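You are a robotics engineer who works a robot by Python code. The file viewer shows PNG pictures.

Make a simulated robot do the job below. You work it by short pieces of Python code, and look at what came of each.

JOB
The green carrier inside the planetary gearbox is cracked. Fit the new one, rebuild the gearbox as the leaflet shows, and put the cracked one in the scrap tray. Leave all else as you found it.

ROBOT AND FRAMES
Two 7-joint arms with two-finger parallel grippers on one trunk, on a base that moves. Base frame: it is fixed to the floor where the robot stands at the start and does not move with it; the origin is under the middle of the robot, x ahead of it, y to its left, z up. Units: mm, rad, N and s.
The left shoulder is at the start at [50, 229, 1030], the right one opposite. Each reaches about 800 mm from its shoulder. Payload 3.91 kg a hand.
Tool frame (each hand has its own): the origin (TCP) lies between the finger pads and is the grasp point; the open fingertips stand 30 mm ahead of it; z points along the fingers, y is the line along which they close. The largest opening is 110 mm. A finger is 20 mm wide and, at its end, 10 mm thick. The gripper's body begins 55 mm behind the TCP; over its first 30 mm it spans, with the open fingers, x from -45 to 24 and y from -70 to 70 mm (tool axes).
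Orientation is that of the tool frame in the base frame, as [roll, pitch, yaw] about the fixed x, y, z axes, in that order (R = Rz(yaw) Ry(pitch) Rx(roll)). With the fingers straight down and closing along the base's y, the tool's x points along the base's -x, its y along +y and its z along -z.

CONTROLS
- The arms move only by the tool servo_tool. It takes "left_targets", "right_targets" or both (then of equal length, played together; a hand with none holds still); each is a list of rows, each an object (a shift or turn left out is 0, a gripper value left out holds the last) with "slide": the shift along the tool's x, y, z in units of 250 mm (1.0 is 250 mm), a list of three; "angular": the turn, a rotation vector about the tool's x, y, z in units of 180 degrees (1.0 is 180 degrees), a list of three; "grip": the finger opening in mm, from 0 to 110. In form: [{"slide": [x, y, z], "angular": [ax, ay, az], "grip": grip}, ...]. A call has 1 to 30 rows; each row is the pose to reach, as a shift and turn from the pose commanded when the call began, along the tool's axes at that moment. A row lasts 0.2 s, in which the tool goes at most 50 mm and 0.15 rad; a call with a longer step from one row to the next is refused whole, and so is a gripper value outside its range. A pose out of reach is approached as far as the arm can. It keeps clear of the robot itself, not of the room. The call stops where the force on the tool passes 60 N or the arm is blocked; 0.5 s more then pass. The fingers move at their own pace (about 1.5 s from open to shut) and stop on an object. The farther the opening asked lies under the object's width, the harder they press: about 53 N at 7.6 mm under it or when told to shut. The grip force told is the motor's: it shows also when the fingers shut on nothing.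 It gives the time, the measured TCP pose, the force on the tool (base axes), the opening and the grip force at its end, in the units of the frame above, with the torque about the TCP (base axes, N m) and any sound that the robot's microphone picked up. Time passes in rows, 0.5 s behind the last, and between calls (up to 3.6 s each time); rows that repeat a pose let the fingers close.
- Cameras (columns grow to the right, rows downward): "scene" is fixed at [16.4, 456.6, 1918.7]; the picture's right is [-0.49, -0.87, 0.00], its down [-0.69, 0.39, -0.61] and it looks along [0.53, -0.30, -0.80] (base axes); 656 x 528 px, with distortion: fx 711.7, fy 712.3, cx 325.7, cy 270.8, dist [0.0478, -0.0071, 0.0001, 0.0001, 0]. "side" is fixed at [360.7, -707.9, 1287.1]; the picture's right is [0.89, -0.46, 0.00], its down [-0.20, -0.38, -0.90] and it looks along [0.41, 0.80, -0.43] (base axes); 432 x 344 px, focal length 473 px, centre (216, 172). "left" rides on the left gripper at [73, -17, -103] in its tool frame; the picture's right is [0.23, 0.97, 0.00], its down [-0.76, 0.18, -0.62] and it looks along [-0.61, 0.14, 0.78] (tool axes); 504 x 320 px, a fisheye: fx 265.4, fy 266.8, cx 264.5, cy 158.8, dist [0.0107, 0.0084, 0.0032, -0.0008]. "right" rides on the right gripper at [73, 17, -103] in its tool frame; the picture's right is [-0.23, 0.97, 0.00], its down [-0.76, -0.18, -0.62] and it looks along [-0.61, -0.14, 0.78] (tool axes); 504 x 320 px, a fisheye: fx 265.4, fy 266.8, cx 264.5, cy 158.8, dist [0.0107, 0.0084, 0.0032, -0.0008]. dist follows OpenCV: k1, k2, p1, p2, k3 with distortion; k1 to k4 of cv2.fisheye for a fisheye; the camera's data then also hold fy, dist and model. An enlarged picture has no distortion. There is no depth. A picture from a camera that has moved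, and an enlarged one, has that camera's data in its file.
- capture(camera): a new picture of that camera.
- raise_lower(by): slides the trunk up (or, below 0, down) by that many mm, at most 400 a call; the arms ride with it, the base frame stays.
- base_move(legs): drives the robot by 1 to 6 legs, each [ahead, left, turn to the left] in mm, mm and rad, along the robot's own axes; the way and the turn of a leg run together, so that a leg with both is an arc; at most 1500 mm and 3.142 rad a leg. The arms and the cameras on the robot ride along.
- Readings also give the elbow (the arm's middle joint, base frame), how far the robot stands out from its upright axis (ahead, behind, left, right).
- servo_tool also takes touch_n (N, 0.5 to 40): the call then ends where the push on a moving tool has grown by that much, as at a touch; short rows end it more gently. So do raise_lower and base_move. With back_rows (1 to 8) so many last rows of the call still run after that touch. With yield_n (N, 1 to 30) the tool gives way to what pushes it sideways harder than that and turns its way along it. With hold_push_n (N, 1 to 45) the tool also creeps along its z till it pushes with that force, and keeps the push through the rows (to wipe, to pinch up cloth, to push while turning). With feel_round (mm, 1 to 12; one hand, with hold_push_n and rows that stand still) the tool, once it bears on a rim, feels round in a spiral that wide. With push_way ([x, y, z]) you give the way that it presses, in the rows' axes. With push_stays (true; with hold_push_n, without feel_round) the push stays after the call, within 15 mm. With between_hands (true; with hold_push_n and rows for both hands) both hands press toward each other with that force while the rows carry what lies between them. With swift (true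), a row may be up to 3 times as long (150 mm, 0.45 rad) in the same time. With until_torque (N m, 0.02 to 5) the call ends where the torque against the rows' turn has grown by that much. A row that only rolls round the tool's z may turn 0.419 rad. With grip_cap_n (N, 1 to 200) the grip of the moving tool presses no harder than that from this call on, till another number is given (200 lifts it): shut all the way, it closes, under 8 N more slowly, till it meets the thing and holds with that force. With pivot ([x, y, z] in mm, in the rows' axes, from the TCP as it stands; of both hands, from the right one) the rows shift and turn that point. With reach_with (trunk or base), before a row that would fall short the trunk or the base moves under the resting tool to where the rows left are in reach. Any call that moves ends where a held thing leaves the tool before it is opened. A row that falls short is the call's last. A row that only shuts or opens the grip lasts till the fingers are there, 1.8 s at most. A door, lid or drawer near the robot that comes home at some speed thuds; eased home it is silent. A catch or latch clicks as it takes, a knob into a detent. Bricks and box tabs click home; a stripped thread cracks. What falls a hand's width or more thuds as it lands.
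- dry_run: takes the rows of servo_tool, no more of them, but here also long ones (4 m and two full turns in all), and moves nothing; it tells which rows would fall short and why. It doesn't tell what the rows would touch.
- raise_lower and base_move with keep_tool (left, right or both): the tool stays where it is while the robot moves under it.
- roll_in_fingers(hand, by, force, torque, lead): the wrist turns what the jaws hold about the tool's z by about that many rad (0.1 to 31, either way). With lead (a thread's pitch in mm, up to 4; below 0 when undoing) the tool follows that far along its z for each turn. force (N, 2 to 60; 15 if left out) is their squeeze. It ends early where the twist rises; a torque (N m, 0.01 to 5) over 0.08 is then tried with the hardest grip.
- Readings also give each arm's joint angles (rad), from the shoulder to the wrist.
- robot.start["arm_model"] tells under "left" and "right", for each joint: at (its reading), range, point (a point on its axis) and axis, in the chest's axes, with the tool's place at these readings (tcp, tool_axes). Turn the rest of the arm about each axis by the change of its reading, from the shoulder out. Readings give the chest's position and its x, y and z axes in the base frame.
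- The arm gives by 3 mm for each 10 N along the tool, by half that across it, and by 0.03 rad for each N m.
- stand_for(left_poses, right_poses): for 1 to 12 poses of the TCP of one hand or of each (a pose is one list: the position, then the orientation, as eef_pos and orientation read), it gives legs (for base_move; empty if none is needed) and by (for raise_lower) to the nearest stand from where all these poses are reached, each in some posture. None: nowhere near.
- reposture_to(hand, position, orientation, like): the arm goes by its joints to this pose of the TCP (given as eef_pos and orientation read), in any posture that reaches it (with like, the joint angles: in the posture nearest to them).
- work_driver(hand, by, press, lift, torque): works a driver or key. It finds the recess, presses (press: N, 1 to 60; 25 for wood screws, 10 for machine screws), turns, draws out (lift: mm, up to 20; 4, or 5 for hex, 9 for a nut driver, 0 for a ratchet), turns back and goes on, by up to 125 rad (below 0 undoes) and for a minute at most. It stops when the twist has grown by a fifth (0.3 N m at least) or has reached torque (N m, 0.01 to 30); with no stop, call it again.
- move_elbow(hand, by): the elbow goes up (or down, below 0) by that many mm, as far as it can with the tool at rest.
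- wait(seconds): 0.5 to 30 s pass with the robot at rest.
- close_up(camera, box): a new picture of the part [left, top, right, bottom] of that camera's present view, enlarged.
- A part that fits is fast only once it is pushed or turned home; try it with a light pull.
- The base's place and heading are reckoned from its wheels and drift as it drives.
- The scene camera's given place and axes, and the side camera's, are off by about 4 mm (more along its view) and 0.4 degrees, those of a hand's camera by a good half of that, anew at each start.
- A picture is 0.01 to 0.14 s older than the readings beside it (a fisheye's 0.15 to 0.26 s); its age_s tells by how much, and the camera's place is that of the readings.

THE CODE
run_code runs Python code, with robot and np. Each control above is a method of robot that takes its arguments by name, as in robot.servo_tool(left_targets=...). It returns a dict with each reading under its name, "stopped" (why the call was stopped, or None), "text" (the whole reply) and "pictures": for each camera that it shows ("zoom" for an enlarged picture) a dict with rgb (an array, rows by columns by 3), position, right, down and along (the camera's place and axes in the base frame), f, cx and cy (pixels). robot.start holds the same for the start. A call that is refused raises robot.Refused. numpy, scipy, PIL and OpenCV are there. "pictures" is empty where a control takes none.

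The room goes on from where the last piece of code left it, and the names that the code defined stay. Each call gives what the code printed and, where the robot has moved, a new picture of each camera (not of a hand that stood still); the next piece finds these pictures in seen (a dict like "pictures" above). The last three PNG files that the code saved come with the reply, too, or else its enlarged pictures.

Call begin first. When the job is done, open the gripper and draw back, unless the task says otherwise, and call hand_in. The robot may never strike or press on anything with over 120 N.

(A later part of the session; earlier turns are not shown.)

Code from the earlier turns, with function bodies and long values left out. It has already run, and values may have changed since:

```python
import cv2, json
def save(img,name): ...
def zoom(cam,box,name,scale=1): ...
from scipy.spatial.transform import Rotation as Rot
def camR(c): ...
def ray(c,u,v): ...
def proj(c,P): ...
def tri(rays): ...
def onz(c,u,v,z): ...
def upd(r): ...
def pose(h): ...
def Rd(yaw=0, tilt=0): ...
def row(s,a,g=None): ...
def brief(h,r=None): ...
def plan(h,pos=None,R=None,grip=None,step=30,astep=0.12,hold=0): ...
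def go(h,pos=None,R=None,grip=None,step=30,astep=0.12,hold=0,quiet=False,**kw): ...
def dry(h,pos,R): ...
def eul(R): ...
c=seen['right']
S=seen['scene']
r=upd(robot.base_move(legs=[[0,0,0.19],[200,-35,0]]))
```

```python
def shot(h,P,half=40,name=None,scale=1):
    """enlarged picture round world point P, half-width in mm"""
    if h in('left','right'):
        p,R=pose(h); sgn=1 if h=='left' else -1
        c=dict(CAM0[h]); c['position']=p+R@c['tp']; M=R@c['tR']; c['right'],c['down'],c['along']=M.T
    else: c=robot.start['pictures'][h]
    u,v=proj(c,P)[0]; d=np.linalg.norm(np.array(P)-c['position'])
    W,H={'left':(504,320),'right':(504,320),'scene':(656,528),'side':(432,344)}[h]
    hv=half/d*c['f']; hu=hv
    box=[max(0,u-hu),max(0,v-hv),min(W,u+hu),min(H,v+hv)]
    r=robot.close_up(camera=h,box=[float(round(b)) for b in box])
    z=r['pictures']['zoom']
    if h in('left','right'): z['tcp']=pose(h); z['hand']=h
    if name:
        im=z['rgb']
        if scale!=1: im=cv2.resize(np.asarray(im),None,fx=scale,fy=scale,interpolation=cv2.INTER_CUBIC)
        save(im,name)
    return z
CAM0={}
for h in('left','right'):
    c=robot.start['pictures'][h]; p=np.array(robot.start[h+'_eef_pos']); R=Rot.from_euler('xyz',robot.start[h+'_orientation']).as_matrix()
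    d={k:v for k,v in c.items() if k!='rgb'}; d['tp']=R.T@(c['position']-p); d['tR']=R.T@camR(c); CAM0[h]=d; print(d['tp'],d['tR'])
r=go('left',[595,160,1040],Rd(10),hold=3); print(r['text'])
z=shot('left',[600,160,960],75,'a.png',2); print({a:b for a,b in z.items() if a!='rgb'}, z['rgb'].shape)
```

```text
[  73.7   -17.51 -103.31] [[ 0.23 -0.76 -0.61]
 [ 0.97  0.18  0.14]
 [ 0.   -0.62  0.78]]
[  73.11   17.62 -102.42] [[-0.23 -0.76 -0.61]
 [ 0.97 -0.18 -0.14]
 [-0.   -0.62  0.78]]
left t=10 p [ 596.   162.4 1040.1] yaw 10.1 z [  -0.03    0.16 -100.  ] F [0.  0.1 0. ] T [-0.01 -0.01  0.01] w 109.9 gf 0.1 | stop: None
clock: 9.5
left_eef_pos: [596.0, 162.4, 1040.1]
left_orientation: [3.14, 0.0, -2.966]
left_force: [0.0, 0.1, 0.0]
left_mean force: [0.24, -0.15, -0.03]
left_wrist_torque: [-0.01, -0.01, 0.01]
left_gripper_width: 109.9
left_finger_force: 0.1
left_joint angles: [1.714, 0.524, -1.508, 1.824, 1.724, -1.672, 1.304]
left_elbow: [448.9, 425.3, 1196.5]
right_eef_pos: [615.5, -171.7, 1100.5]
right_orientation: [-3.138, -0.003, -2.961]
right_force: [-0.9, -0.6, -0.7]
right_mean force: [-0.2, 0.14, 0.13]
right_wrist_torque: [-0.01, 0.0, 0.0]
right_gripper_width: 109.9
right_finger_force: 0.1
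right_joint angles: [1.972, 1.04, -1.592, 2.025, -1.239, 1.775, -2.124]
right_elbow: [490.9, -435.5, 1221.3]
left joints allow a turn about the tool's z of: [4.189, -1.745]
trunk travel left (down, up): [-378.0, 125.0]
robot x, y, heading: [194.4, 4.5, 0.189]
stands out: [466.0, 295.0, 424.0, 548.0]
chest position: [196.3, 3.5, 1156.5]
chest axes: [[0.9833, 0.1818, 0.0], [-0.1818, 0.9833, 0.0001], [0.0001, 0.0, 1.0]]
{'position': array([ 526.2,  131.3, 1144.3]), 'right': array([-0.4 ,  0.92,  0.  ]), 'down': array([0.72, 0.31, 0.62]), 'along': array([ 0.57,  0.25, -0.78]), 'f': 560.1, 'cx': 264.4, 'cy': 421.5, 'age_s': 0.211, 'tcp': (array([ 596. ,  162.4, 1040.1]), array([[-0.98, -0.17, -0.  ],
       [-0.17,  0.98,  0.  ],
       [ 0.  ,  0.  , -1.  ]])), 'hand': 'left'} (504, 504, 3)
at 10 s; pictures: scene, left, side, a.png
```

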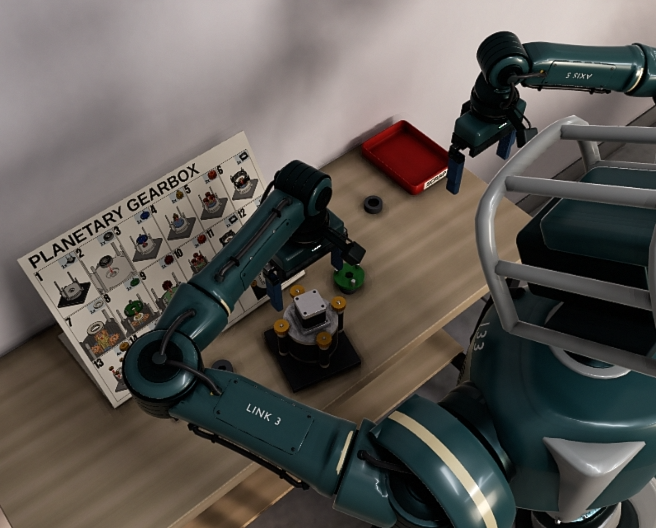

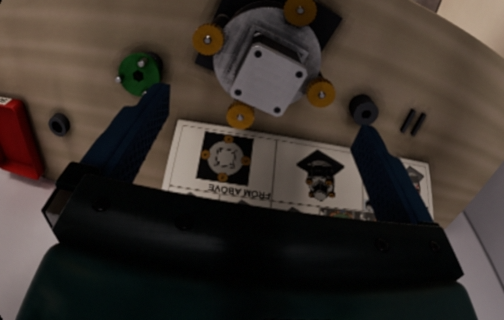

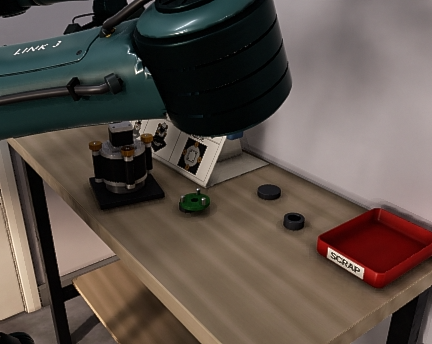

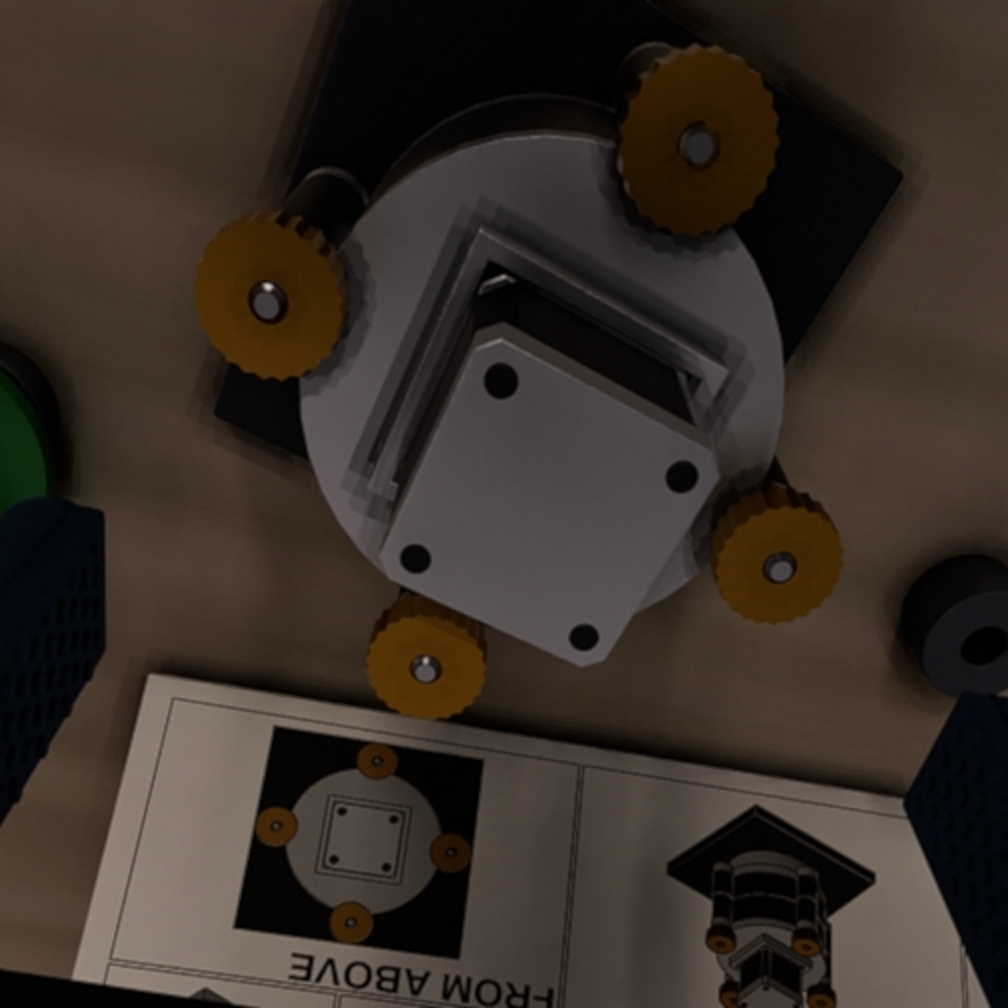

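```python
z0=z
scr=[onz(z0,u/2,v/2,970) for u,v in [(500,380),(682,476),(583,636),(415,558)]]
stud=[onz(z0,u/2,v/2,943) for u,v in [(698,145),(780,568),(425,669),(267,301)]]
print(np.array(scr),np.array(stud))
G=np.mean(scr,0); print(G)
views=[z0]
def viewpose(P,yaw,tilt,dz,off=(0,0)):
    R=Rd(yaw,tilt)
    return np.array(P)-R@np.array([off[0],off[1],dz]),R
for yaw,tilt,dz,off in [(50,0,70,(-15,0)),(90,0,80,(-15,10)),(10,15,70,(-20,-10)),(-35,0,70,(-15,0)),(-80,0,75,(-15,0)),(-125,0,70,(-15,0)),(-170,0,70,(-15,0)),(-90,-15,70,(-20,0)),(-20,0,120,(-30,10)),(10,-15,70,(-15,0))]:
    p,R=viewpose(G,yaw,tilt,dz,off)
    r=go('left',p,R,hold=4)
    if r['stopped']: break
    views.append(shot('left',G-[0,0,15],72))
save(np.vstack([np.hstack([cv2.resize(v['rgb'],(336,336)) for v in views[1+i*5:6+i*5]]) for i in range(2)]),'a.png')
```

```text
[[574.18 147.71 970.  ]
 [576.3  179.66 970.  ]
 [608.01 177.24 970.  ]
 [605.95 145.6  970.  ]] [[537.46 164.94 943.  ]
 [592.48 213.   943.  ]
 [640.28 157.85 943.  ]
 [585.23 109.97 943.  ]]
[591.11 162.55 970.  ]
left t=12 p [ 579.9  149.2 1040.4] yaw 49.9 z [   0.01    0.26 -100.  ] F [-0.8  0.2 -0.5] T [ 0.04  0.02 -0.02] w 109.9 gf 0.1 | stop: None
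left t=14 p [ 600.8  146.8 1050.1] yaw 90.0 z [  -0.26   -0.7  -100.  ] F [0.7 0.5 1. ] T [ 0.   -0.01  0.01] w 109.9 gf 0.0 | stop: None
left t=17 p [ 589.7  172.1 1042.8] yaw 10.2 z [-25.23  -4.97 -96.64] F [-0.4  0.6  0.5] T [ 0.01  0.   -0.02] w 109.9 gf 0.1 | stop: None
left t=19 p [ 577.7  172.1 1039. ] yaw -35.3 z [  0.15   1.07 -99.99] F [-0.4  0.6 -0.7] T [0.   0.02 0.  ] w 109.9 gf 0.0 | stop: None
left t=22 p [ 589.9  176.2 1044.7] yaw -79.8 z [   0.05   -0.6  -100.  ] F [0.1 0.  0.6] T [-0.02  0.02 -0.05] w 109.9 gf 0.1 | stop: None
left t=24 p [ 599.5  175.4 1041.2] yaw -125.1 z [  -0.19    0.01 -100.  ] F [0.3 0.2 0.1] T [0.   0.   0.01] w 109.9 gf 0.0 | stop: None
left t=26 p [ 606.2  165.1 1040.2] yaw -170.2 z [  -0.26    0.32 -100.  ] F [ 1.   0.5 -1. ] T [0.01 0.03 0.01] w 109.9 gf 0.1 | stop: None
left t=30 p [ 590.9  199.6 1031. ] yaw -90.0 z [  0.54 -26.19 -96.51] F [ 0.  -0.7  0.5] T [ 0.04 -0.04 -0.03] w 109.9 gf 0.0 | stop: None
left t=33 p [ 559.8  164.4 1091.3] yaw -19.7 z [  -0.53   -0.3  -100.  ] F [-0.4  0.  -0.3] T [ 0.   -0.01 -0.01] w 109.9 gf 0.1 | stop: None
left t=34 p [ 559.1  157.2 1033.9] yaw 9.6 z [ 26.     5.04 -96.43] F [-0.8  0.1 -0.3] T [-0.05  0.01  0.02] w 109.9 gf 0.1 | stop: None
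at 35 s; pictures: scene, left, side, a.png
```

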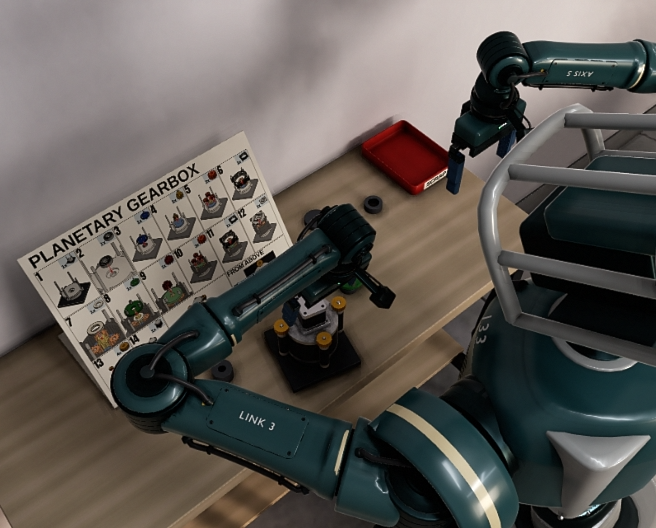

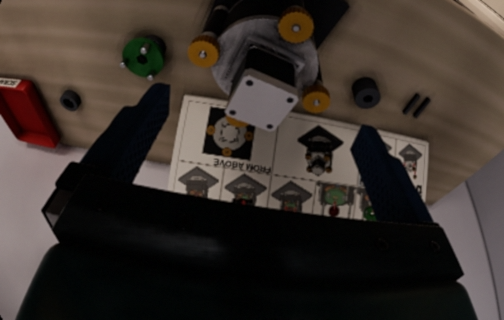

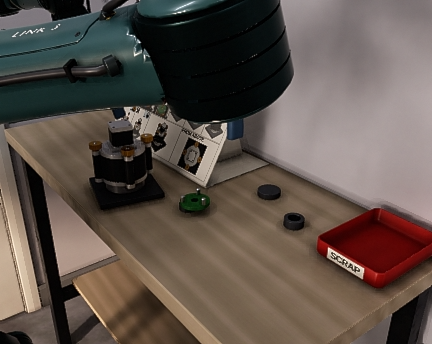

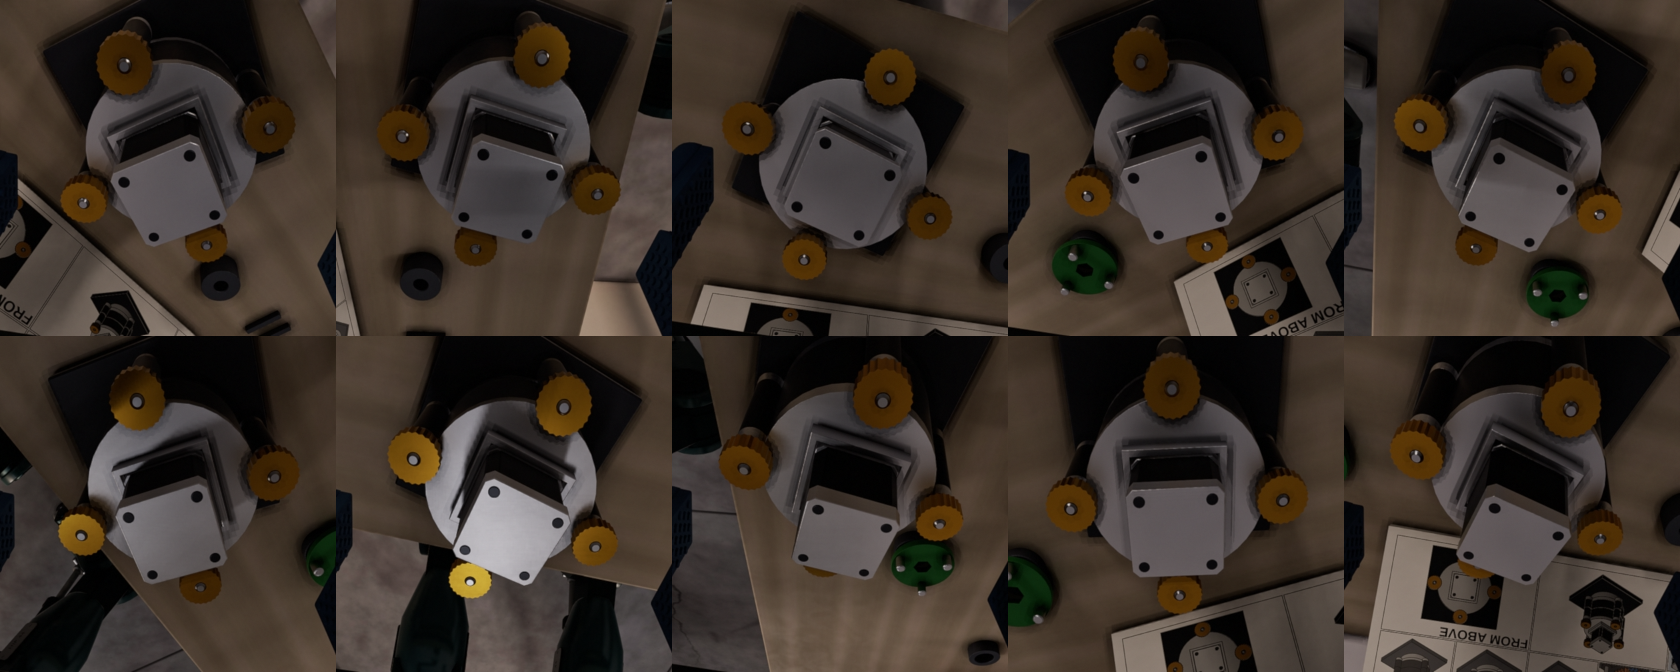

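```python
from scipy.optimize import least_squares
from scipy import ndimage as ndi
def darkblob(im,uv,rad=22):
    g=np.asarray(im).astype(float).mean(2)
    u,v=int(round(uv[0])),int(round(uv[1]))
    x0,y0=max(0,u-rad*2),max(0,v-rad*2); sub=g[y0:v+rad*2,x0:u+rad*2]
    hi=np.percentile(sub,75); lo=sub.min(); th=(hi+lo)/2
    lab,n=ndi.label(sub<th); best=None
    for i in range(1,n+1):
        m=lab==i; a=m.sum()
        if a<40 or a>500: continue
        if m[0].any() or m[-1].any() or m[:,0].any() or m[:,-1].any(): continue
        ys,xs=np.nonzero(m); ev=np.linalg.eigvalsh(np.cov(xs,ys))
        if a/(4*np.pi*np.sqrt(ev[0]*ev[1]))<0.93 or ev[1]/ev[0]>2.5: continue
        md=ndi.binary_dilation(m,iterations=2); ring=ndi.binary_dilation(md,iterations=1)&~md
        bg=np.median(sub[ring]); w=np.clip((bg-sub)/(bg-np.median(sub[m])),0,1)*md
        cy,cx=ndi.center_of_mass(w); d=np.hypot(cx+x0-uv[0],cy+y0-uv[1])
        if d<rad and(best is None or d<best[0]): best=(d,cx+x0,cy+y0)
    return None if best is None else np.array(best[1:])
def studblob(im,uv,rad=25):
    a=np.asarray(im).astype(float); u,v=int(round(uv[0])),int(round(uv[1]))
    x0,y0=max(0,u-rad*2),max(0,v-rad*2); s=a[y0:v+rad*2,x0:u+rad*2]
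    yel=(s[...,0]-s[...,2])>0.5*s[...,0]+3
    holes=ndi.binary_fill_holes(yel)&~yel
    lab,n=ndi.label(holes); best=None
    for i in range(1,n+1):
        m=lab==i
        if m.sum()<60 or m.sum()>600: continue
        b=s[...,2]; med=np.median(b[ndi.binary_erosion(m,iterations=3)])
        top=ndi.binary_opening(m&(b>0.75*med)&(b<1.35*med),iterations=2)
        if top.sum()<20: continue
        cy,cx=ndi.center_of_mass(top); d=np.hypot(cx+x0-uv[0],cy+y0-uv[1])
        if d<rad and(best is None or d<best[0]): best=(d,cx+x0,cy+y0)
    return None if best is None else np.array(best[1:])
P0=np.array(scr+stud); obs=[]
ims=[]
for i,v in enumerate(views):
    uv=proj(v,P0); im=np.array(v['rgb']).copy()
    for j in range(8):
        q=(darkblob if j<4 else studblob)(v['rgb'],uv[j])
        cv2.drawMarker(im,tuple(int(x) for x in uv[j]),(0,255,255),0,6)
        if q is not None: obs.append((i,j,q)); cv2.drawMarker(im,tuple(int(round(x)) for x in q),(255,0,0),0,6)
    ims.append(cv2.resize(im,(400,400)))
ims.append(ims[0]*0)
save(np.vstack([np.hstack(ims[i*4:i*4+4]) for i in range(3)]),'a.png'); print(len(obs))
def corr(v,x):
    """camera with mount correction x (t in camera axes, rotvec in camera axes)"""
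    c={k:w for k,w in v.items()}; M=camR(v); U,_,Vt=np.linalg.svd(M); M=U@Vt
    c['position']=v['position']+M@x[:3]; M=M@Rot.from_rotvec(x[3:6]).as_matrix()
    c['right'],c['down'],c['along']=M.T; return c
def res(x,views,obs,npt):
    cs=[corr(v,x[:6]) for v in views]; P=x[6:6+3*npt].reshape(-1,3)
    return np.concatenate([(proj(cs[i],P[j])[0]-q)*(1 if j<4 else 0.5) for i,j,q in obs]+[x[:3]/3,x[3:6]/0.006])
sol=least_squares(res,np.r_[np.zeros(6),P0.ravel()],args=(views,obs,8),loss='soft_l1')
print(sol.x[:3],np.degrees(sol.x[3:6])); print(sol.x[6:].reshape(-1,3))
rr=sol.fun[:-6].reshape(-1,2)
for i in range(len(views)):
    k=[n for n,o in enumerate(obs) if o[0]==i]; print(i,len(k),rr[k].mean(0),rr[k].std(0),views[i]['f'])
```

```text
86
[ 1.66 -3.65  6.02] [-0.33 -1.08  0.91]
[[574.91 147.62 967.69]
 [577.8  178.29 967.66]
 [608.46 175.41 967.84]
 [605.56 144.74 967.92]
 [540.38 166.22 936.29]
 [596.49 212.62 936.62]
 [642.72 156.62 937.11]
 [586.89 110.07 936.24]]
0 8 [-0.37  0.08] [0.49 0.33] 560.1
1 8 [2.39 1.97] [0.69 0.74] 631.2
2 8 [0.06 0.08] [0.45 0.5 ] 663.4
3 8 [-0.43 -0.44] [0.48 0.27] 637.0
4 8 [-1.49 -1.66] [0.68 0.76] 623.4
5 8 [2.23 1.51] [0.85 0.49] 632.4
6 8 [-0.47  0.41] [0.44 0.27] 632.8
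7 8 [ 0.57 -1.41] [0.32 0.6 ] 629.0
8 7 [-0.05 -2.01] [0.17 0.91] 622.6
9 8 [-0.67 -0.  ] [0.38 0.12] 811.4
10 7 [0.59 0.92] [0.36 0.47] 610.6
at 35 s; pictures: a.png
```

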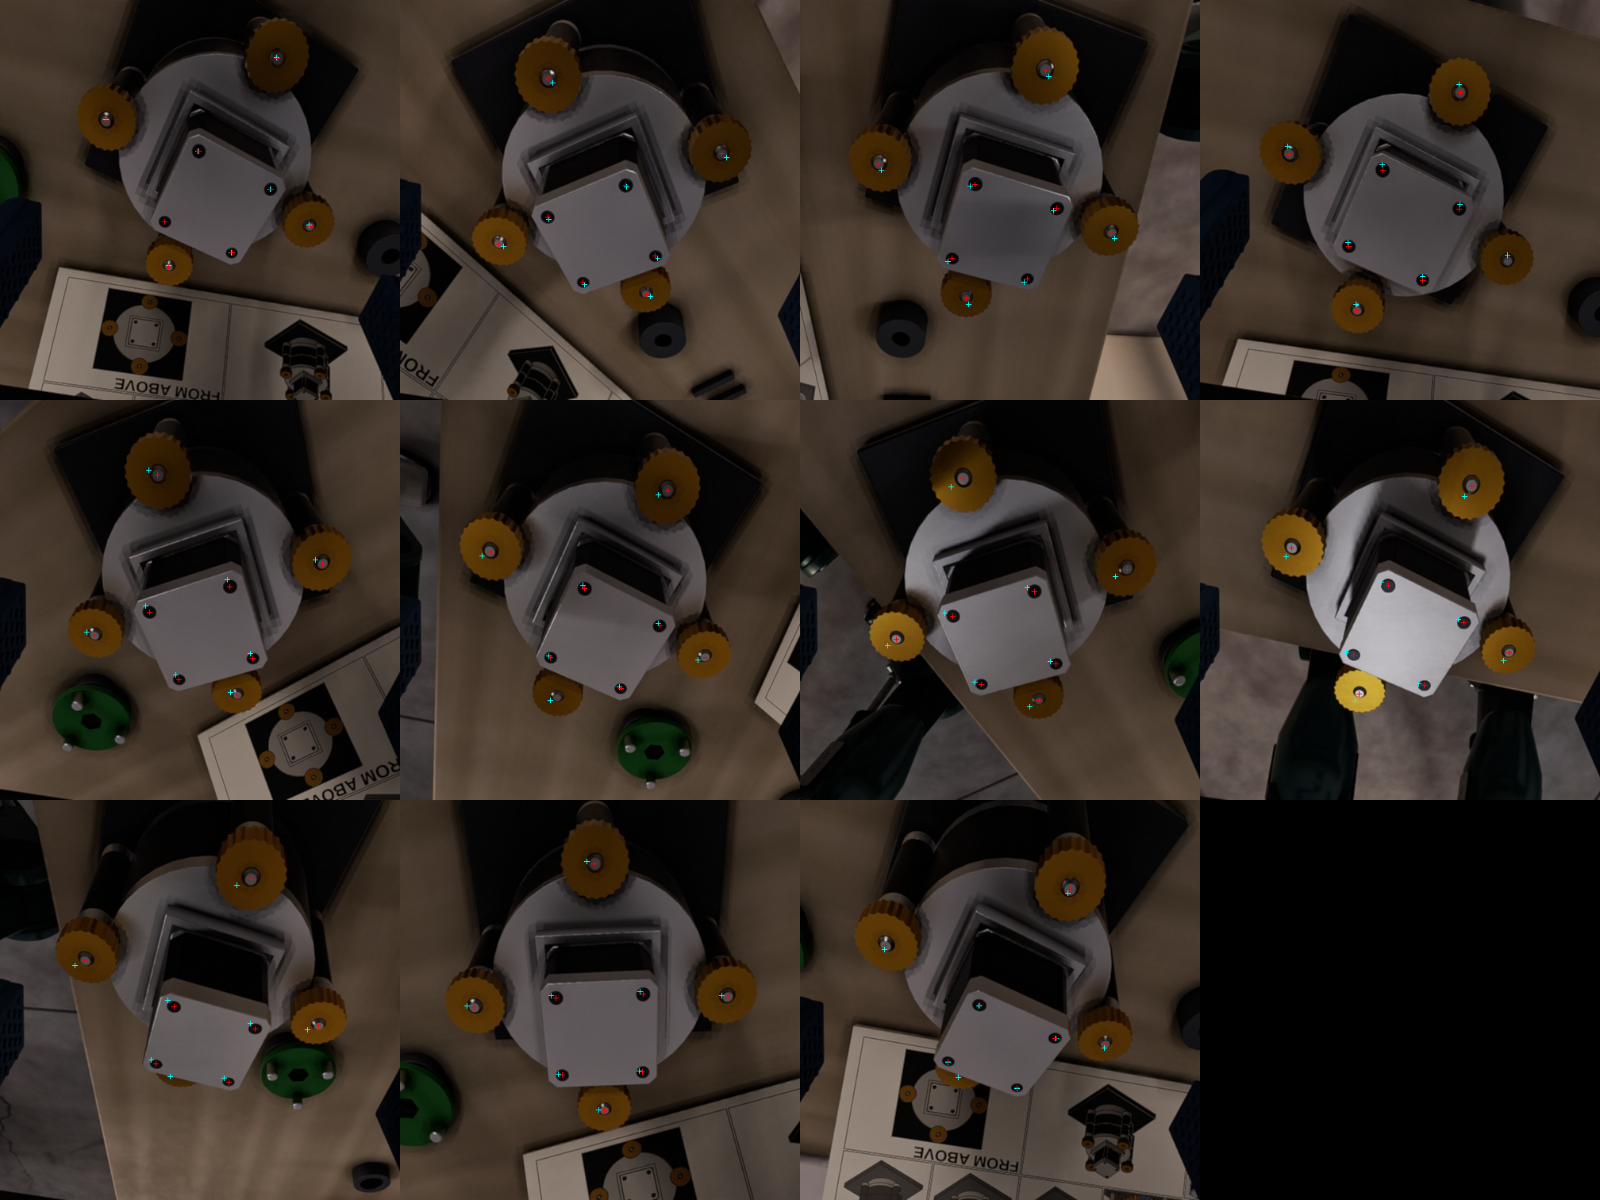

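```python
def camfrom(v,x,dp=np.zeros(6)):
    """camera from the tool reading, with mount x, pose noise dp (base axes)"""
    c=corr(v,x); p,R=v['tcp']; Q=Rot.from_rotvec(dp[3:]).as_matrix()
    c['position']=p+dp[:3]+Q@(c['position']-p); c['right'],c['down'],c['along']=(Q@camR(c)).T
    return c
def pin(c,P):
    q=(np.atleast_2d(P)-c['position'])@camR(c); return np.c_[q[:,0]/q[:,2]*c['f']+c['cx'],q[:,1]/q[:,2]*c['f']+c['cy']]
def res2(x,views,obs,npt,st_=0.3,sr=0.002):
    nv=len(views); dp=x[6+3*npt:].reshape(nv,6)
    cs=[camfrom(v,x[:6],dp[i]) for i,v in enumerate(views)]; P=x[6:6+3*npt].reshape(-1,3)
    return np.concatenate([(pin(cs[i],P[j])[0]-q)/(0.15 if j<4 else 0.6) for i,j,q in obs]+[x[:3]/[2.5,2.5,4],x[3:6]/0.005,(dp/[st_,st_,st_,sr,sr,sr]).ravel()])
x0=np.r_[np.zeros(6),sol.x[6:],np.zeros(6*len(views))]
s2=least_squares(res2,x0,args=(views,obs,8),loss='soft_l1',x_scale='jac')
print(s2.x[:3],np.degrees(s2.x[3:6])); P=s2.x[6:30].reshape(-1,3); print(P)
print(s2.x[30:].reshape(-1,6)*[1,1,1,1000,1000,1000]); print(np.sqrt((s2.fun[:2*len(obs)]**2).mean()))
cov=np.linalg.inv(s2.jac.T@s2.jac); sd=np.sqrt(np.diag(cov)); print(sd[:3],np.degrees(sd[3:6]),sd[6:9])
print([np.linalg.norm(P[i]-P[(i+1)%4]) for i in range(4)],[np.linalg.norm(P[4+i]-P[4+(i+1)%4]) for i in range(4)],P[:4].mean(0),P[4:].mean(0))
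for v in views[:4]:
    p,R=v['tcp']; print(R.T@(v['position']-p), (R.T@camR(v)).ravel()*100)
```

```text
[-1.29 -3.42  6.42] [-0.26 -0.08  0.18]
[[575.21 147.34 968.19]
 [577.47 177.97 968.19]
 [608.1  175.69 968.21]
 [605.83 145.07 968.23]
 [540.46 165.28 936.76]
 [595.47 212.69 936.92]
 [642.82 157.69 936.95]
 [587.86 110.33 936.88]]
[[ 0.34  0.47 -1.14  0.56 -0.13 -1.16]
 [-0.46  1.11  0.22  1.14  0.53  1.08]
 [ 0.06 -0.3   1.35  0.27 -0.56  1.37]
 [-0.28 -0.28 -0.24 -0.62 -0.06 -0.64]
 [-0.74 -0.23 -0.3  -0.26  0.41 -1.32]
 [ 1.16 -0.26 -0.19 -0.83 -0.28 -0.79]
 [-0.27 -0.01  0.21 -0.49 -0.1   0.1 ]
 [ 0.87  0.08  0.73  0.03 -0.52 -0.49]
 [-0.15  0.34 -0.49  0.94  0.32  0.64]
 [ 0.12 -0.73 -0.06 -0.8   0.11 -0.44]
 [ 0.1   0.41  0.45  0.14  0.02  1.68]]
0.24882531809139052
[0.46 0.77 1.63] [0.07 0.17 0.2 ] [0.23 0.23 1.03]
[np.float64(30.716379815032756), np.float64(30.7095730771072), np.float64(30.708753711068756), np.float64(30.702307712595232)] [np.float64(72.61651405635233), np.float64(72.57356391153618), np.float64(72.5480034314147), np.float64(72.5685041086798)] [591.65 161.52 968.2 ] [591.65 161.5  936.88]
[  74.16  -18.26 -104.23] [ 22.96 -76.07 -60.73  97.33  17.89  14.37  -0.06 -62.4   78.14]
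[  73.43  -18.6  -103.58] [ 22.64 -76.15 -60.73  97.41  17.74  14.08   0.05 -62.35  78.19]
[  72.73  -17.88 -102.24] [ 22.6  -76.07 -60.85  97.42  17.76  13.98   0.17 -62.43  78.11]
[  72.27  -16.16 -104.25] [ 22.75 -76.06 -60.8   97.38  17.67  14.32  -0.16 -62.47  78.08]
at 35 s; pictures: none, as the robot has not moved
```

```python
for i in range(5):
    r=robot.wait(seconds=0.5); print(r['clock'],r['left_eef_pos'],r['left_orientation'],r['chest position'],r['robot x, y, heading'])
    r=robot.close_up(camera='left',box=[200,40,330,170]); z=r['pictures']['zoom']; 
    print('   ',list(r.keys()) if i==0 else '',z['position'],z['along']*100, darkblob(z['rgb'],proj(z,P[0])[0],40))
upd(robot.wait(seconds=0.5))
```

```text
35.0 [559.2, 157.3, 1034.0] [3.135, 0.268, -2.975] [197.7, 3.6, 1171.1] [194.4, 4.5, 0.189]
    ['stopped', 'text', '3.55 times; it has an f, cx and cy of its own', 'pictures'] [ 465.2  123.  1113.5] [ 75.78  27.35 -59.24] None
35.5 [559.2, 157.3, 1034.0] [3.135, 0.268, -2.975] [197.7, 3.6, 1171.1] [194.4, 4.5, 0.189]
     [ 465.1  123.  1113.5] [ 75.78  27.34 -59.24] None
36.0 [559.2, 157.2, 1034.0] [3.135, 0.268, -2.975] [197.7, 3.6, 1171.1] [194.4, 4.5, 0.189]
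     [ 465.1  123.  1113.5] [ 75.78  27.33 -59.25] None
36.5 [559.2, 157.2, 1034.0] [3.135, 0.268, -2.975] [197.7, 3.6, 1171.1] [194.4, 4.5, 0.189]
     [ 465.1  123.  1113.5] [ 75.78  27.33 -59.25] None
37.1 [559.2, 157.2, 1034.0] [3.135, 0.268, -2.975] [197.7, 3.6, 1171.1] [194.4, 4.5, 0.189]
     [ 465.1  123.  1113.5] [ 75.78  27.33 -59.25] None
at 38 s; pictures: scene, side, 056_zoom.png, 058_zoom.png, 060_zoom.png
```

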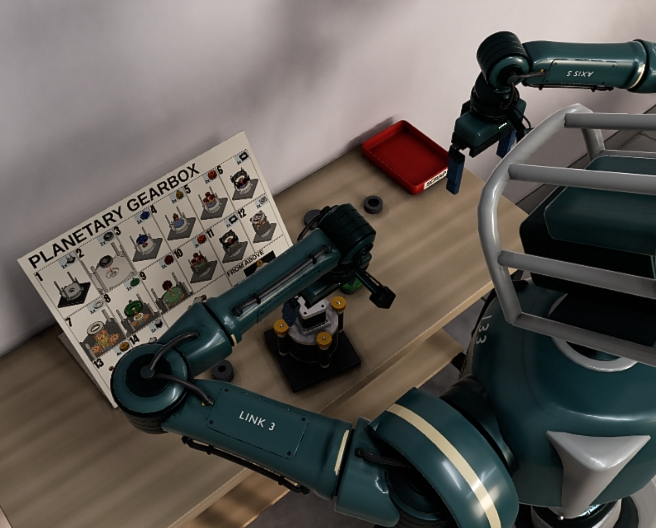

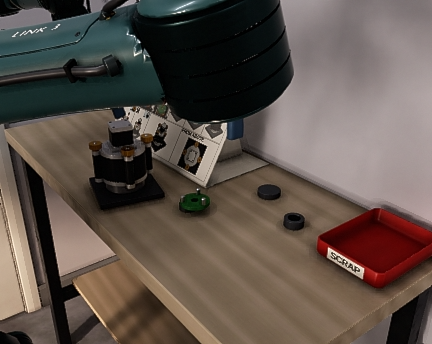

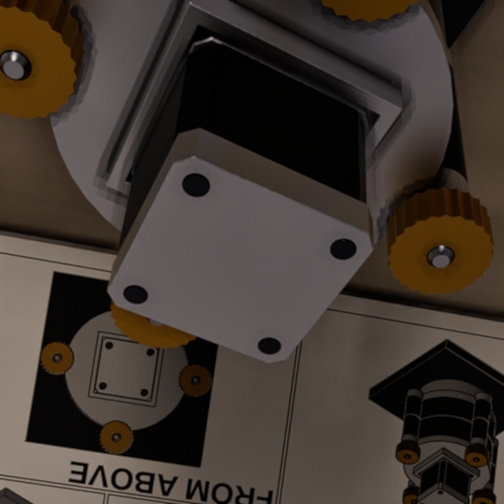

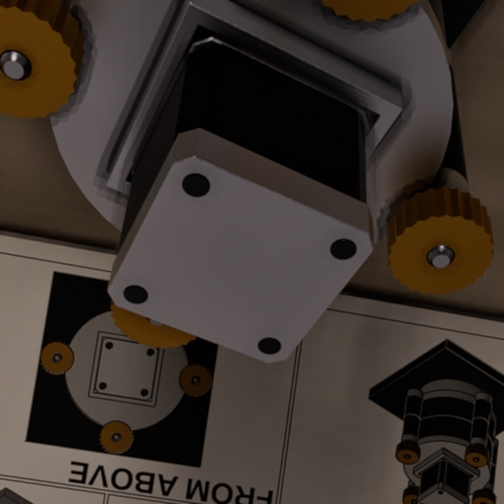

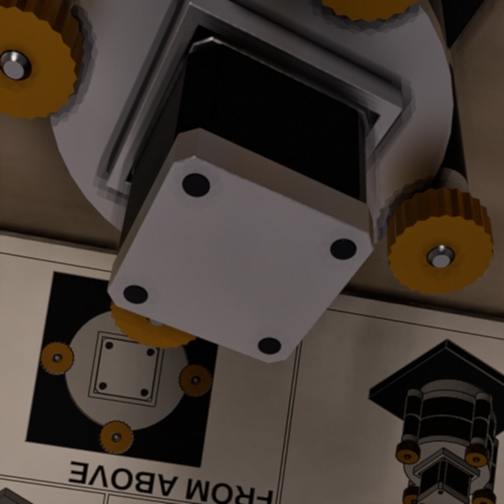

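```python
go('left',[560,280,1040],Rd(10),grip=0,hold=6)
p,R=pose('left')
zt=shot('left',p+R@[0,0,20],25,'a.png',1.5)
r=go('left',[560,280,880],Rd(10),hold=2)
r=go('left',[560,280,845],None,touch_n=3,step=5); print(r['text'])
r=upd(robot.wait(seconds=0.5)); brief('left'); print(r['left_mean force'])
```

```text
left t=40 p [ 559.8  279.4 1040.7] yaw 10.3 z [   0.38   -0.4  -100.  ] F [-0.5  1.2  0.2] T [ 0.01  0.01 -0.01] w 0.0 gf 36.9 | stop: None
left t=42 p [558.9 279.8 880.4] yaw 9.8 z [  -0.42    0.09 -100.  ] F [-0.5 -0.1  0.5] T [-0.02 -0.03 -0.02] w 0.0 gf 37.1 | stop: None
left t=44 p [558.4 279.2 850.3] yaw 9.8 z [  -0.38   -0.13 -100.  ] F [-1.  -0.5  1. ] T [0.04 0.   0.  ] w 0.0 gf 37.4 | stop: stopped in row 8 (left hand): the force on the tool changed by as much as was asked; the commanded pose now lies on the row's line, as far along as the tool got
clock: 43.7
left_eef_pos: [558.4, 279.2, 850.3]
left_orientation: [-3.141, -0.004, -2.97]
left_force: [-1.0, -0.5, 1.0]
left_wrist_torque: [0.04, 0.0, 0.0]
left_gripper_width: 0.0
left_finger_force: 37.4
left_joint angles: [1.295, 0.885, -1.658, 1.929, 1.3, -1.358, 1.072]
left_elbow: [362.3, 498.0, 1107.5]
right_eef_pos: [615.2, -171.9, 1100.5]
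right_orientation: [-3.139, -0.003, -2.961]
right_force: [0.6, 0.0, -0.8]
right_wrist_torque: [0.02, -0.03, 0.0]
right_gripper_width: 109.9
right_finger_force: 0.2
right_joint angles: [1.95, 1.049, -1.604, 2.042, -1.264, 1.751, -2.122]
right_elbow: [491.5, -438.6, 1232.0]
left joints allow a turn about the tool's z of: [4.014, -1.92]
trunk travel left (down, up): [-389.0, 114.0]
robot x, y, heading: [194.4, 4.5, 0.189]
stands out: [453.0, 295.0, 519.0, 550.0]
chest position: [196.8, 2.5, 1169.2]
chest axes: [[0.9834, 0.1817, 0.0002], [-0.1817, 0.9834, 0.0001], [-0.0002, -0.0001, 1.0]]
stopped in row 8 (left hand): the force on the tool changed by as much as was asked; the commanded pose now lies on the row's line, as far along as the tool got
left t=44 p [558.4 279.2 850.3] yaw 9.8 z [  -0.38   -0.13 -100.  ] F [1.  0.1 1. ] T [-0.03  0.01  0.01] w 0.0 gf 37.4 | stop: None
[-0.23, 0.32, 0.81]
at 44 s; pictures: scene, left, side, a.png
```

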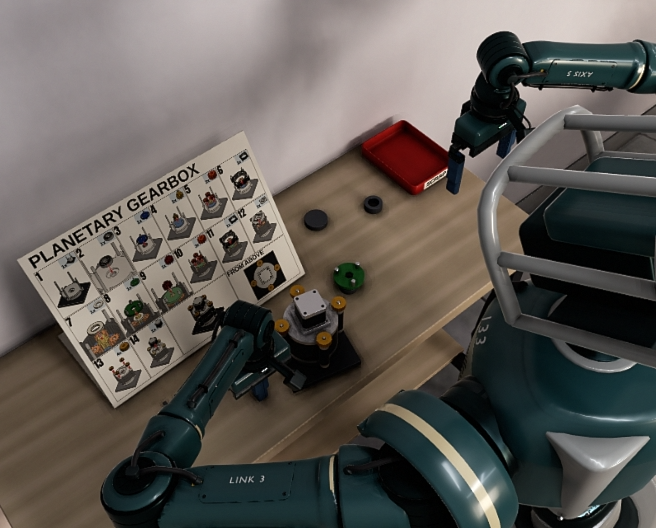

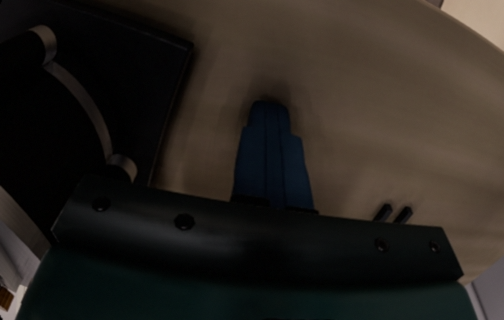

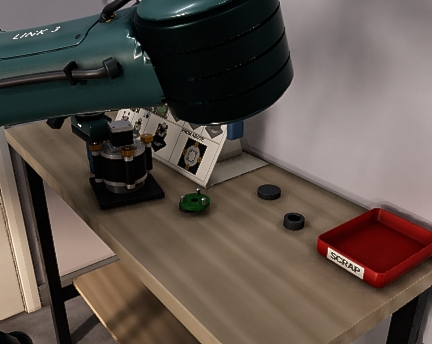

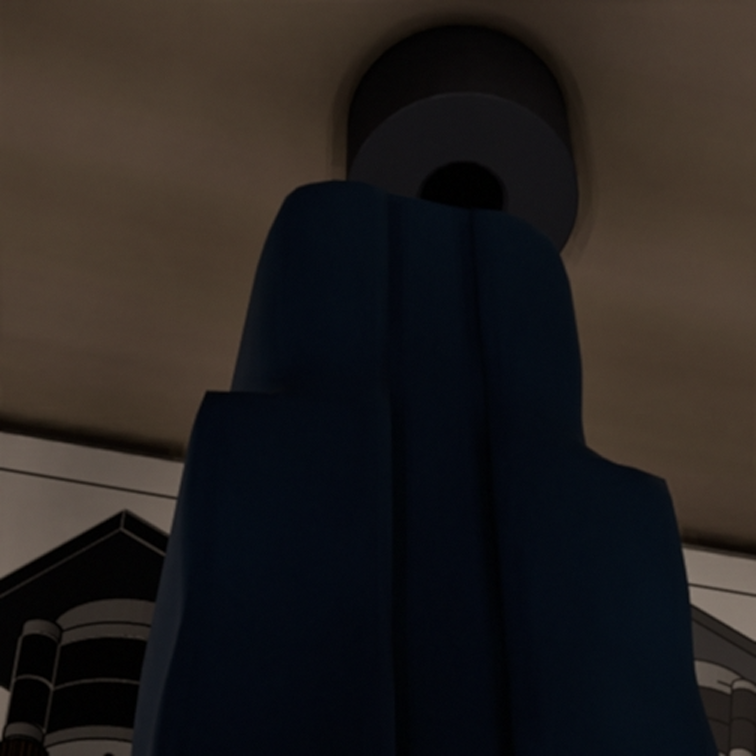

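```python
go('left',[559,280,1030],Rd(10))
go('left',[591.6,161.5,1012],Rd(10),hold=2)
for k in range(2):
    p,_=pose('left')
    r=go('left',[p[0],p[1],992],None,touch_n=3,step=2)
    r=upd(robot.wait(seconds=0.6)); brief('left'); print(r['left_mean force'])
    p,_=pose('left'); go('left',p+[0,0,8],None,hold=2)
go('left',[580,160,1040],Rd(10),grip=110,hold=4)
```

```text
left t=46 p [ 555.8  280.3 1030. ] yaw 9.8 z [  -0.38   -0.13 -100.  ] F [-0.8  0.3 -0.3] T [-0.03  0.    0.02] w 0.0 gf 37.1 | stop: None
left t=48 p [ 593.7  161.8 1012. ] yaw 10.6 z [   0.51    0.56 -100.  ] F [ 0.6 -0.4  0.4] T [-0.03  0.01 -0.05] w 0.0 gf 37.1 | stop: None
left t=50 p [595.8 163.  999.4] yaw 10.5 z [   0.51    0.56 -100.  ] F [-0.7 -1.1  0. ] T [-0.03  0.01 -0.02] w 0.0 gf 37.0 | stop: stopped in row 9 (left hand): the force on the tool changed by as much as was asked; the commanded pose now lies on the row's line, as far along as the tool got
left t=50 p [ 595.8  162.6 1000.9] yaw 10.5 z [   0.51    0.56 -100.  ] F [-0.8 -1.1  0.1] T [-0.02  0.01  0.01] w 0.0 gf 37.2 | stop: None
[-0.44, 0.08, 0.29]
left t=51 p [ 596.6  161.  1007.2] yaw 10.5 z [   0.54    0.36 -100.  ] F [-0.2  0.  -0.3] T [0.   0.04 0.01] w 0.0 gf 36.9 | stop: None
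left t=53 p [ 595.3  161.3 1000.3] yaw 10.5 z [   0.51    0.56 -100.  ] F [-0.1 -0.9  0.8] T [-0.01 -0.03  0.  ] w 0.0 gf 36.8 | stop: stopped in row 7 (left hand): the force on the tool changed by as much as was asked; the commanded pose now lies on the row's line, as far along as the tool got
left t=54 p [ 595.3  161.1 1000.3] yaw 10.5 z [   0.51    0.56 -100.  ] F [-0.3  1.   0.3] T [-0.05  0.   -0.02] w 0.0 gf 36.9 | stop: None
[0.07, 0.02, 0.18]
left t=54 p [ 595.9  161.6 1007.3] yaw 10.5 z [   0.54    0.36 -100.  ] F [0.4 0.9 0.4] T [-0.02 -0.05 -0.02] w 0.0 gf 36.8 | stop: None
left t=56 p [ 581.3  161.1 1040.4] yaw 9.8 z [  -0.17   -0.19 -100.  ] F [0.  0.3 0.2] T [-0.01  0.   -0.03] w 109.8 gf 0.1 | stop: None
at 56 s; pictures: scene, left, side
```

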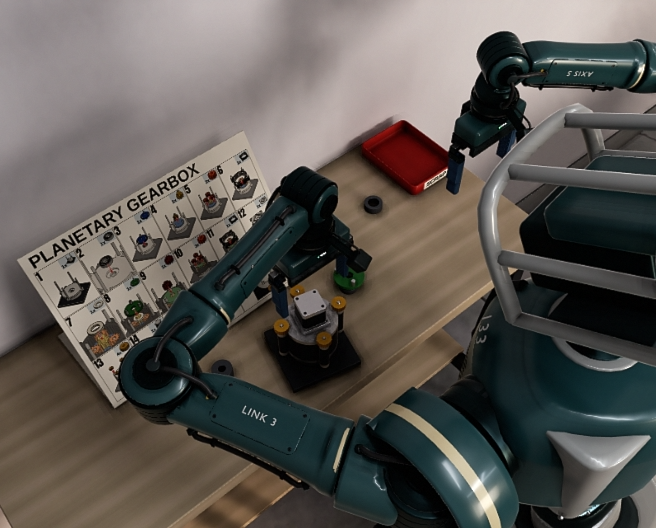

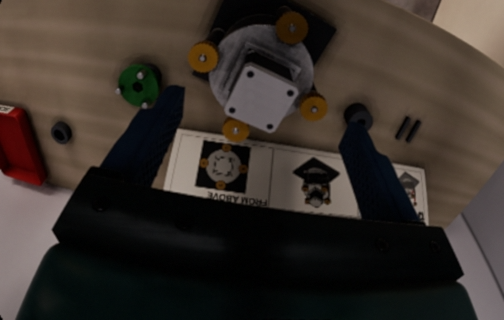

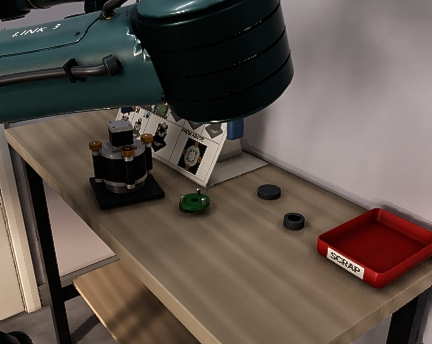

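```python
def ortho(M):
    U,_,Vt=np.linalg.svd(M); return U@Vt
# nominal mount from the mean of all views
TPn=np.mean([v['tcp'][1].T@(v['position']-v['tcp'][0]) for v in views],0)
TRn=ortho(np.mean([v['tcp'][1].T@camR(v) for v in views],0)); print(TPn,TRn*100)
print(np.std([v['tcp'][1].T@(v['position']-v['tcp'][0]) for v in views],0), np.std([Rot.from_matrix(TRn.T@v['tcp'][1].T@ortho(camR(v))).as_rotvec() for v in views],0)*1000)
NOM={'left':(np.array([73.,-17.3,-103.]),TRn),'right':(np.array([73.,17.3,-103.]),np.diag([1,-1,1])@TRn@np.diag([-1,1,1]))}
print(NOM['right'][1]*100,CAM0['right']['tR']*100)
def toolpose(v):
    """tool pose averaged from the tool reading and the camera reading"""
    tp,tR=NOM[v['hand']]; p,R=v['tcp']; R2=ortho(camR(v))@tR.T; Rm=ortho(R+R2)
    return (p+v['position']-Rm@tp)/2,Rm
def mkcam(v,x,dp=np.zeros(6),tool=None):
    tp,tR=NOM[v['hand']]; p,R=toolpose(v) if tool is None else tool
    p=p+dp[:3]; R=Rot.from_rotvec(dp[3:]).as_matrix()@R
    c=dict(v); c['position']=p+R@(tp+tR@x[:3]); c['right'],c['down'],c['along']=(R@tR@Rot.from_rotvec(x[3:6]).as_matrix()).T; c['tool']=(p,R)
    return c
def res3(x,views,obs,npt,tools):
    nv=len(views); dp=x[6+3*npt:].reshape(nv,6)
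    cs=[mkcam(v,x[:6],dp[i],tools[i]) for i,v in enumerate(views)]; P=x[6:6+3*npt].reshape(-1,3)
    return np.concatenate([(pin(cs[i],P[j])[0]-q)/(0.1 if j<4 else 0.5) for i,j,q in obs]+[x[:3]/[2.5,2.5,4],x[3:6]/0.005,(dp/[.4,.4,.4,.0012,.0012,.0012]).ravel(),[(P[:4,2].mean()-970.3)/0.4]])
s3=least_squares(res3,s2.x,args=(views,obs,8,[toolpose(v) for v in views]),loss='soft_l1',x_scale='jac')
print(s3.x[:3],np.degrees(s3.x[3:6])); P=s3.x[6:30].reshape(-1,3); print(P)
print(s3.x[30:].reshape(-1,6)*[1,1,1,1000,1000,1000]); print(np.sqrt((s3.fun[:2*len(obs)]**2).mean()))
cov=np.linalg.inv(s3.jac.T@s3.jac); sd=np.sqrt(np.diag(cov)); print(sd[:3],np.degrees(sd[3:6]),sd[6:9])
print(np.array([np.linalg.norm(P[i]-P[(i+1)%4]) for i in range(4)]),np.array([np.linalg.norm(P[4+i]-P[4+(i+1)%4]) for i in range(4)]),P[:4].mean(0),P[4:].mean(0))
MX={'left':s3.x[:6].copy(),'right':np.zeros(6)}
c=mkcam(zt,MX['left']); p,R=c['tool']; im=cv2.resize(zt['rgb'],None,fx=2,fy=2); im=np.clip((im/255.)**0.5*300,0,255).astype(np.uint8)
for a,b in [((10,-10,30),(10,10,30)),((10,0,30),(10,0,-10)),((10,10,30),(10,10,0)),((10,-10,30),(10,-10,0))]:
    q=pin(c,[p+R@a,p+R@b])*2+0.5; cv2.line(im,tuple(q[0].round().astype(int).tolist()),tuple(q[1].round().astype(int).tolist()),(255,0,0),1)
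save(im,'a.png')
```

```text
[  73.    -17.38 -103.62] [[ 22.76 -76.11 -60.74]
 [ 97.38  17.79  14.19]
 [  0.   -62.37  78.16]]
[0.81 0.78 0.98] [0.94 1.43 0.74]
[[-22.76 -76.11 -60.74]
 [ 97.38 -17.79 -14.19]
 [ -0.   -62.37  78.16]] [[-22.77 -76.04 -60.83]
 [ 97.37 -17.79 -14.22]
 [ -0.01 -62.47  78.09]]
[-1.42 -1.35  1.99] [-0.23 -0.03  0.11]
[[574.74 147.03 970.19]
 [576.99 178.07 970.19]
 [608.03 175.81 970.18]
 [605.78 144.77 970.2 ]
 [539.48 165.15 938.34]
 [595.16 213.28 938.45]
 [643.26 157.61 938.42]
 [587.62 109.51 938.39]]
[[-0.12  0.15 -1.08  0.15  0.27 -0.45]
 [-0.34  0.42  0.09  0.27  0.31  0.35]
 [ 0.46 -0.16  0.83  0.51 -0.67  0.59]
 [-0.76  0.49 -0.08  0.16 -0.29 -0.84]
 [ 0.16 -0.29 -0.06 -0.14 -0.17 -0.72]
 [ 0.5  -0.11  0.04 -0.29  0.12 -0.87]
 [-0.28  0.13  0.12 -0.07 -0.09  0.49]
 [ 0.39  0.05  0.12 -0.06 -0.09 -0.23]
 [-0.18 -0.08  0.18 -0.03 -0.07  0.88]
 [-0.11 -0.57 -0.2  -0.07  0.27 -0.21]
 [ 0.21 -0.02 -0.09 -0.61  0.53  0.78]]
0.2685561329379766
[0.39 0.47 1.62] [0.05 0.14 0.16] [0.25 0.22 0.4 ]
[31.13 31.13 31.12 31.12] [73.6  73.58 73.55 73.57] [591.38 161.42 970.19] [591.38 161.39 938.4 ]
at 56 s; pictures: a.png
```

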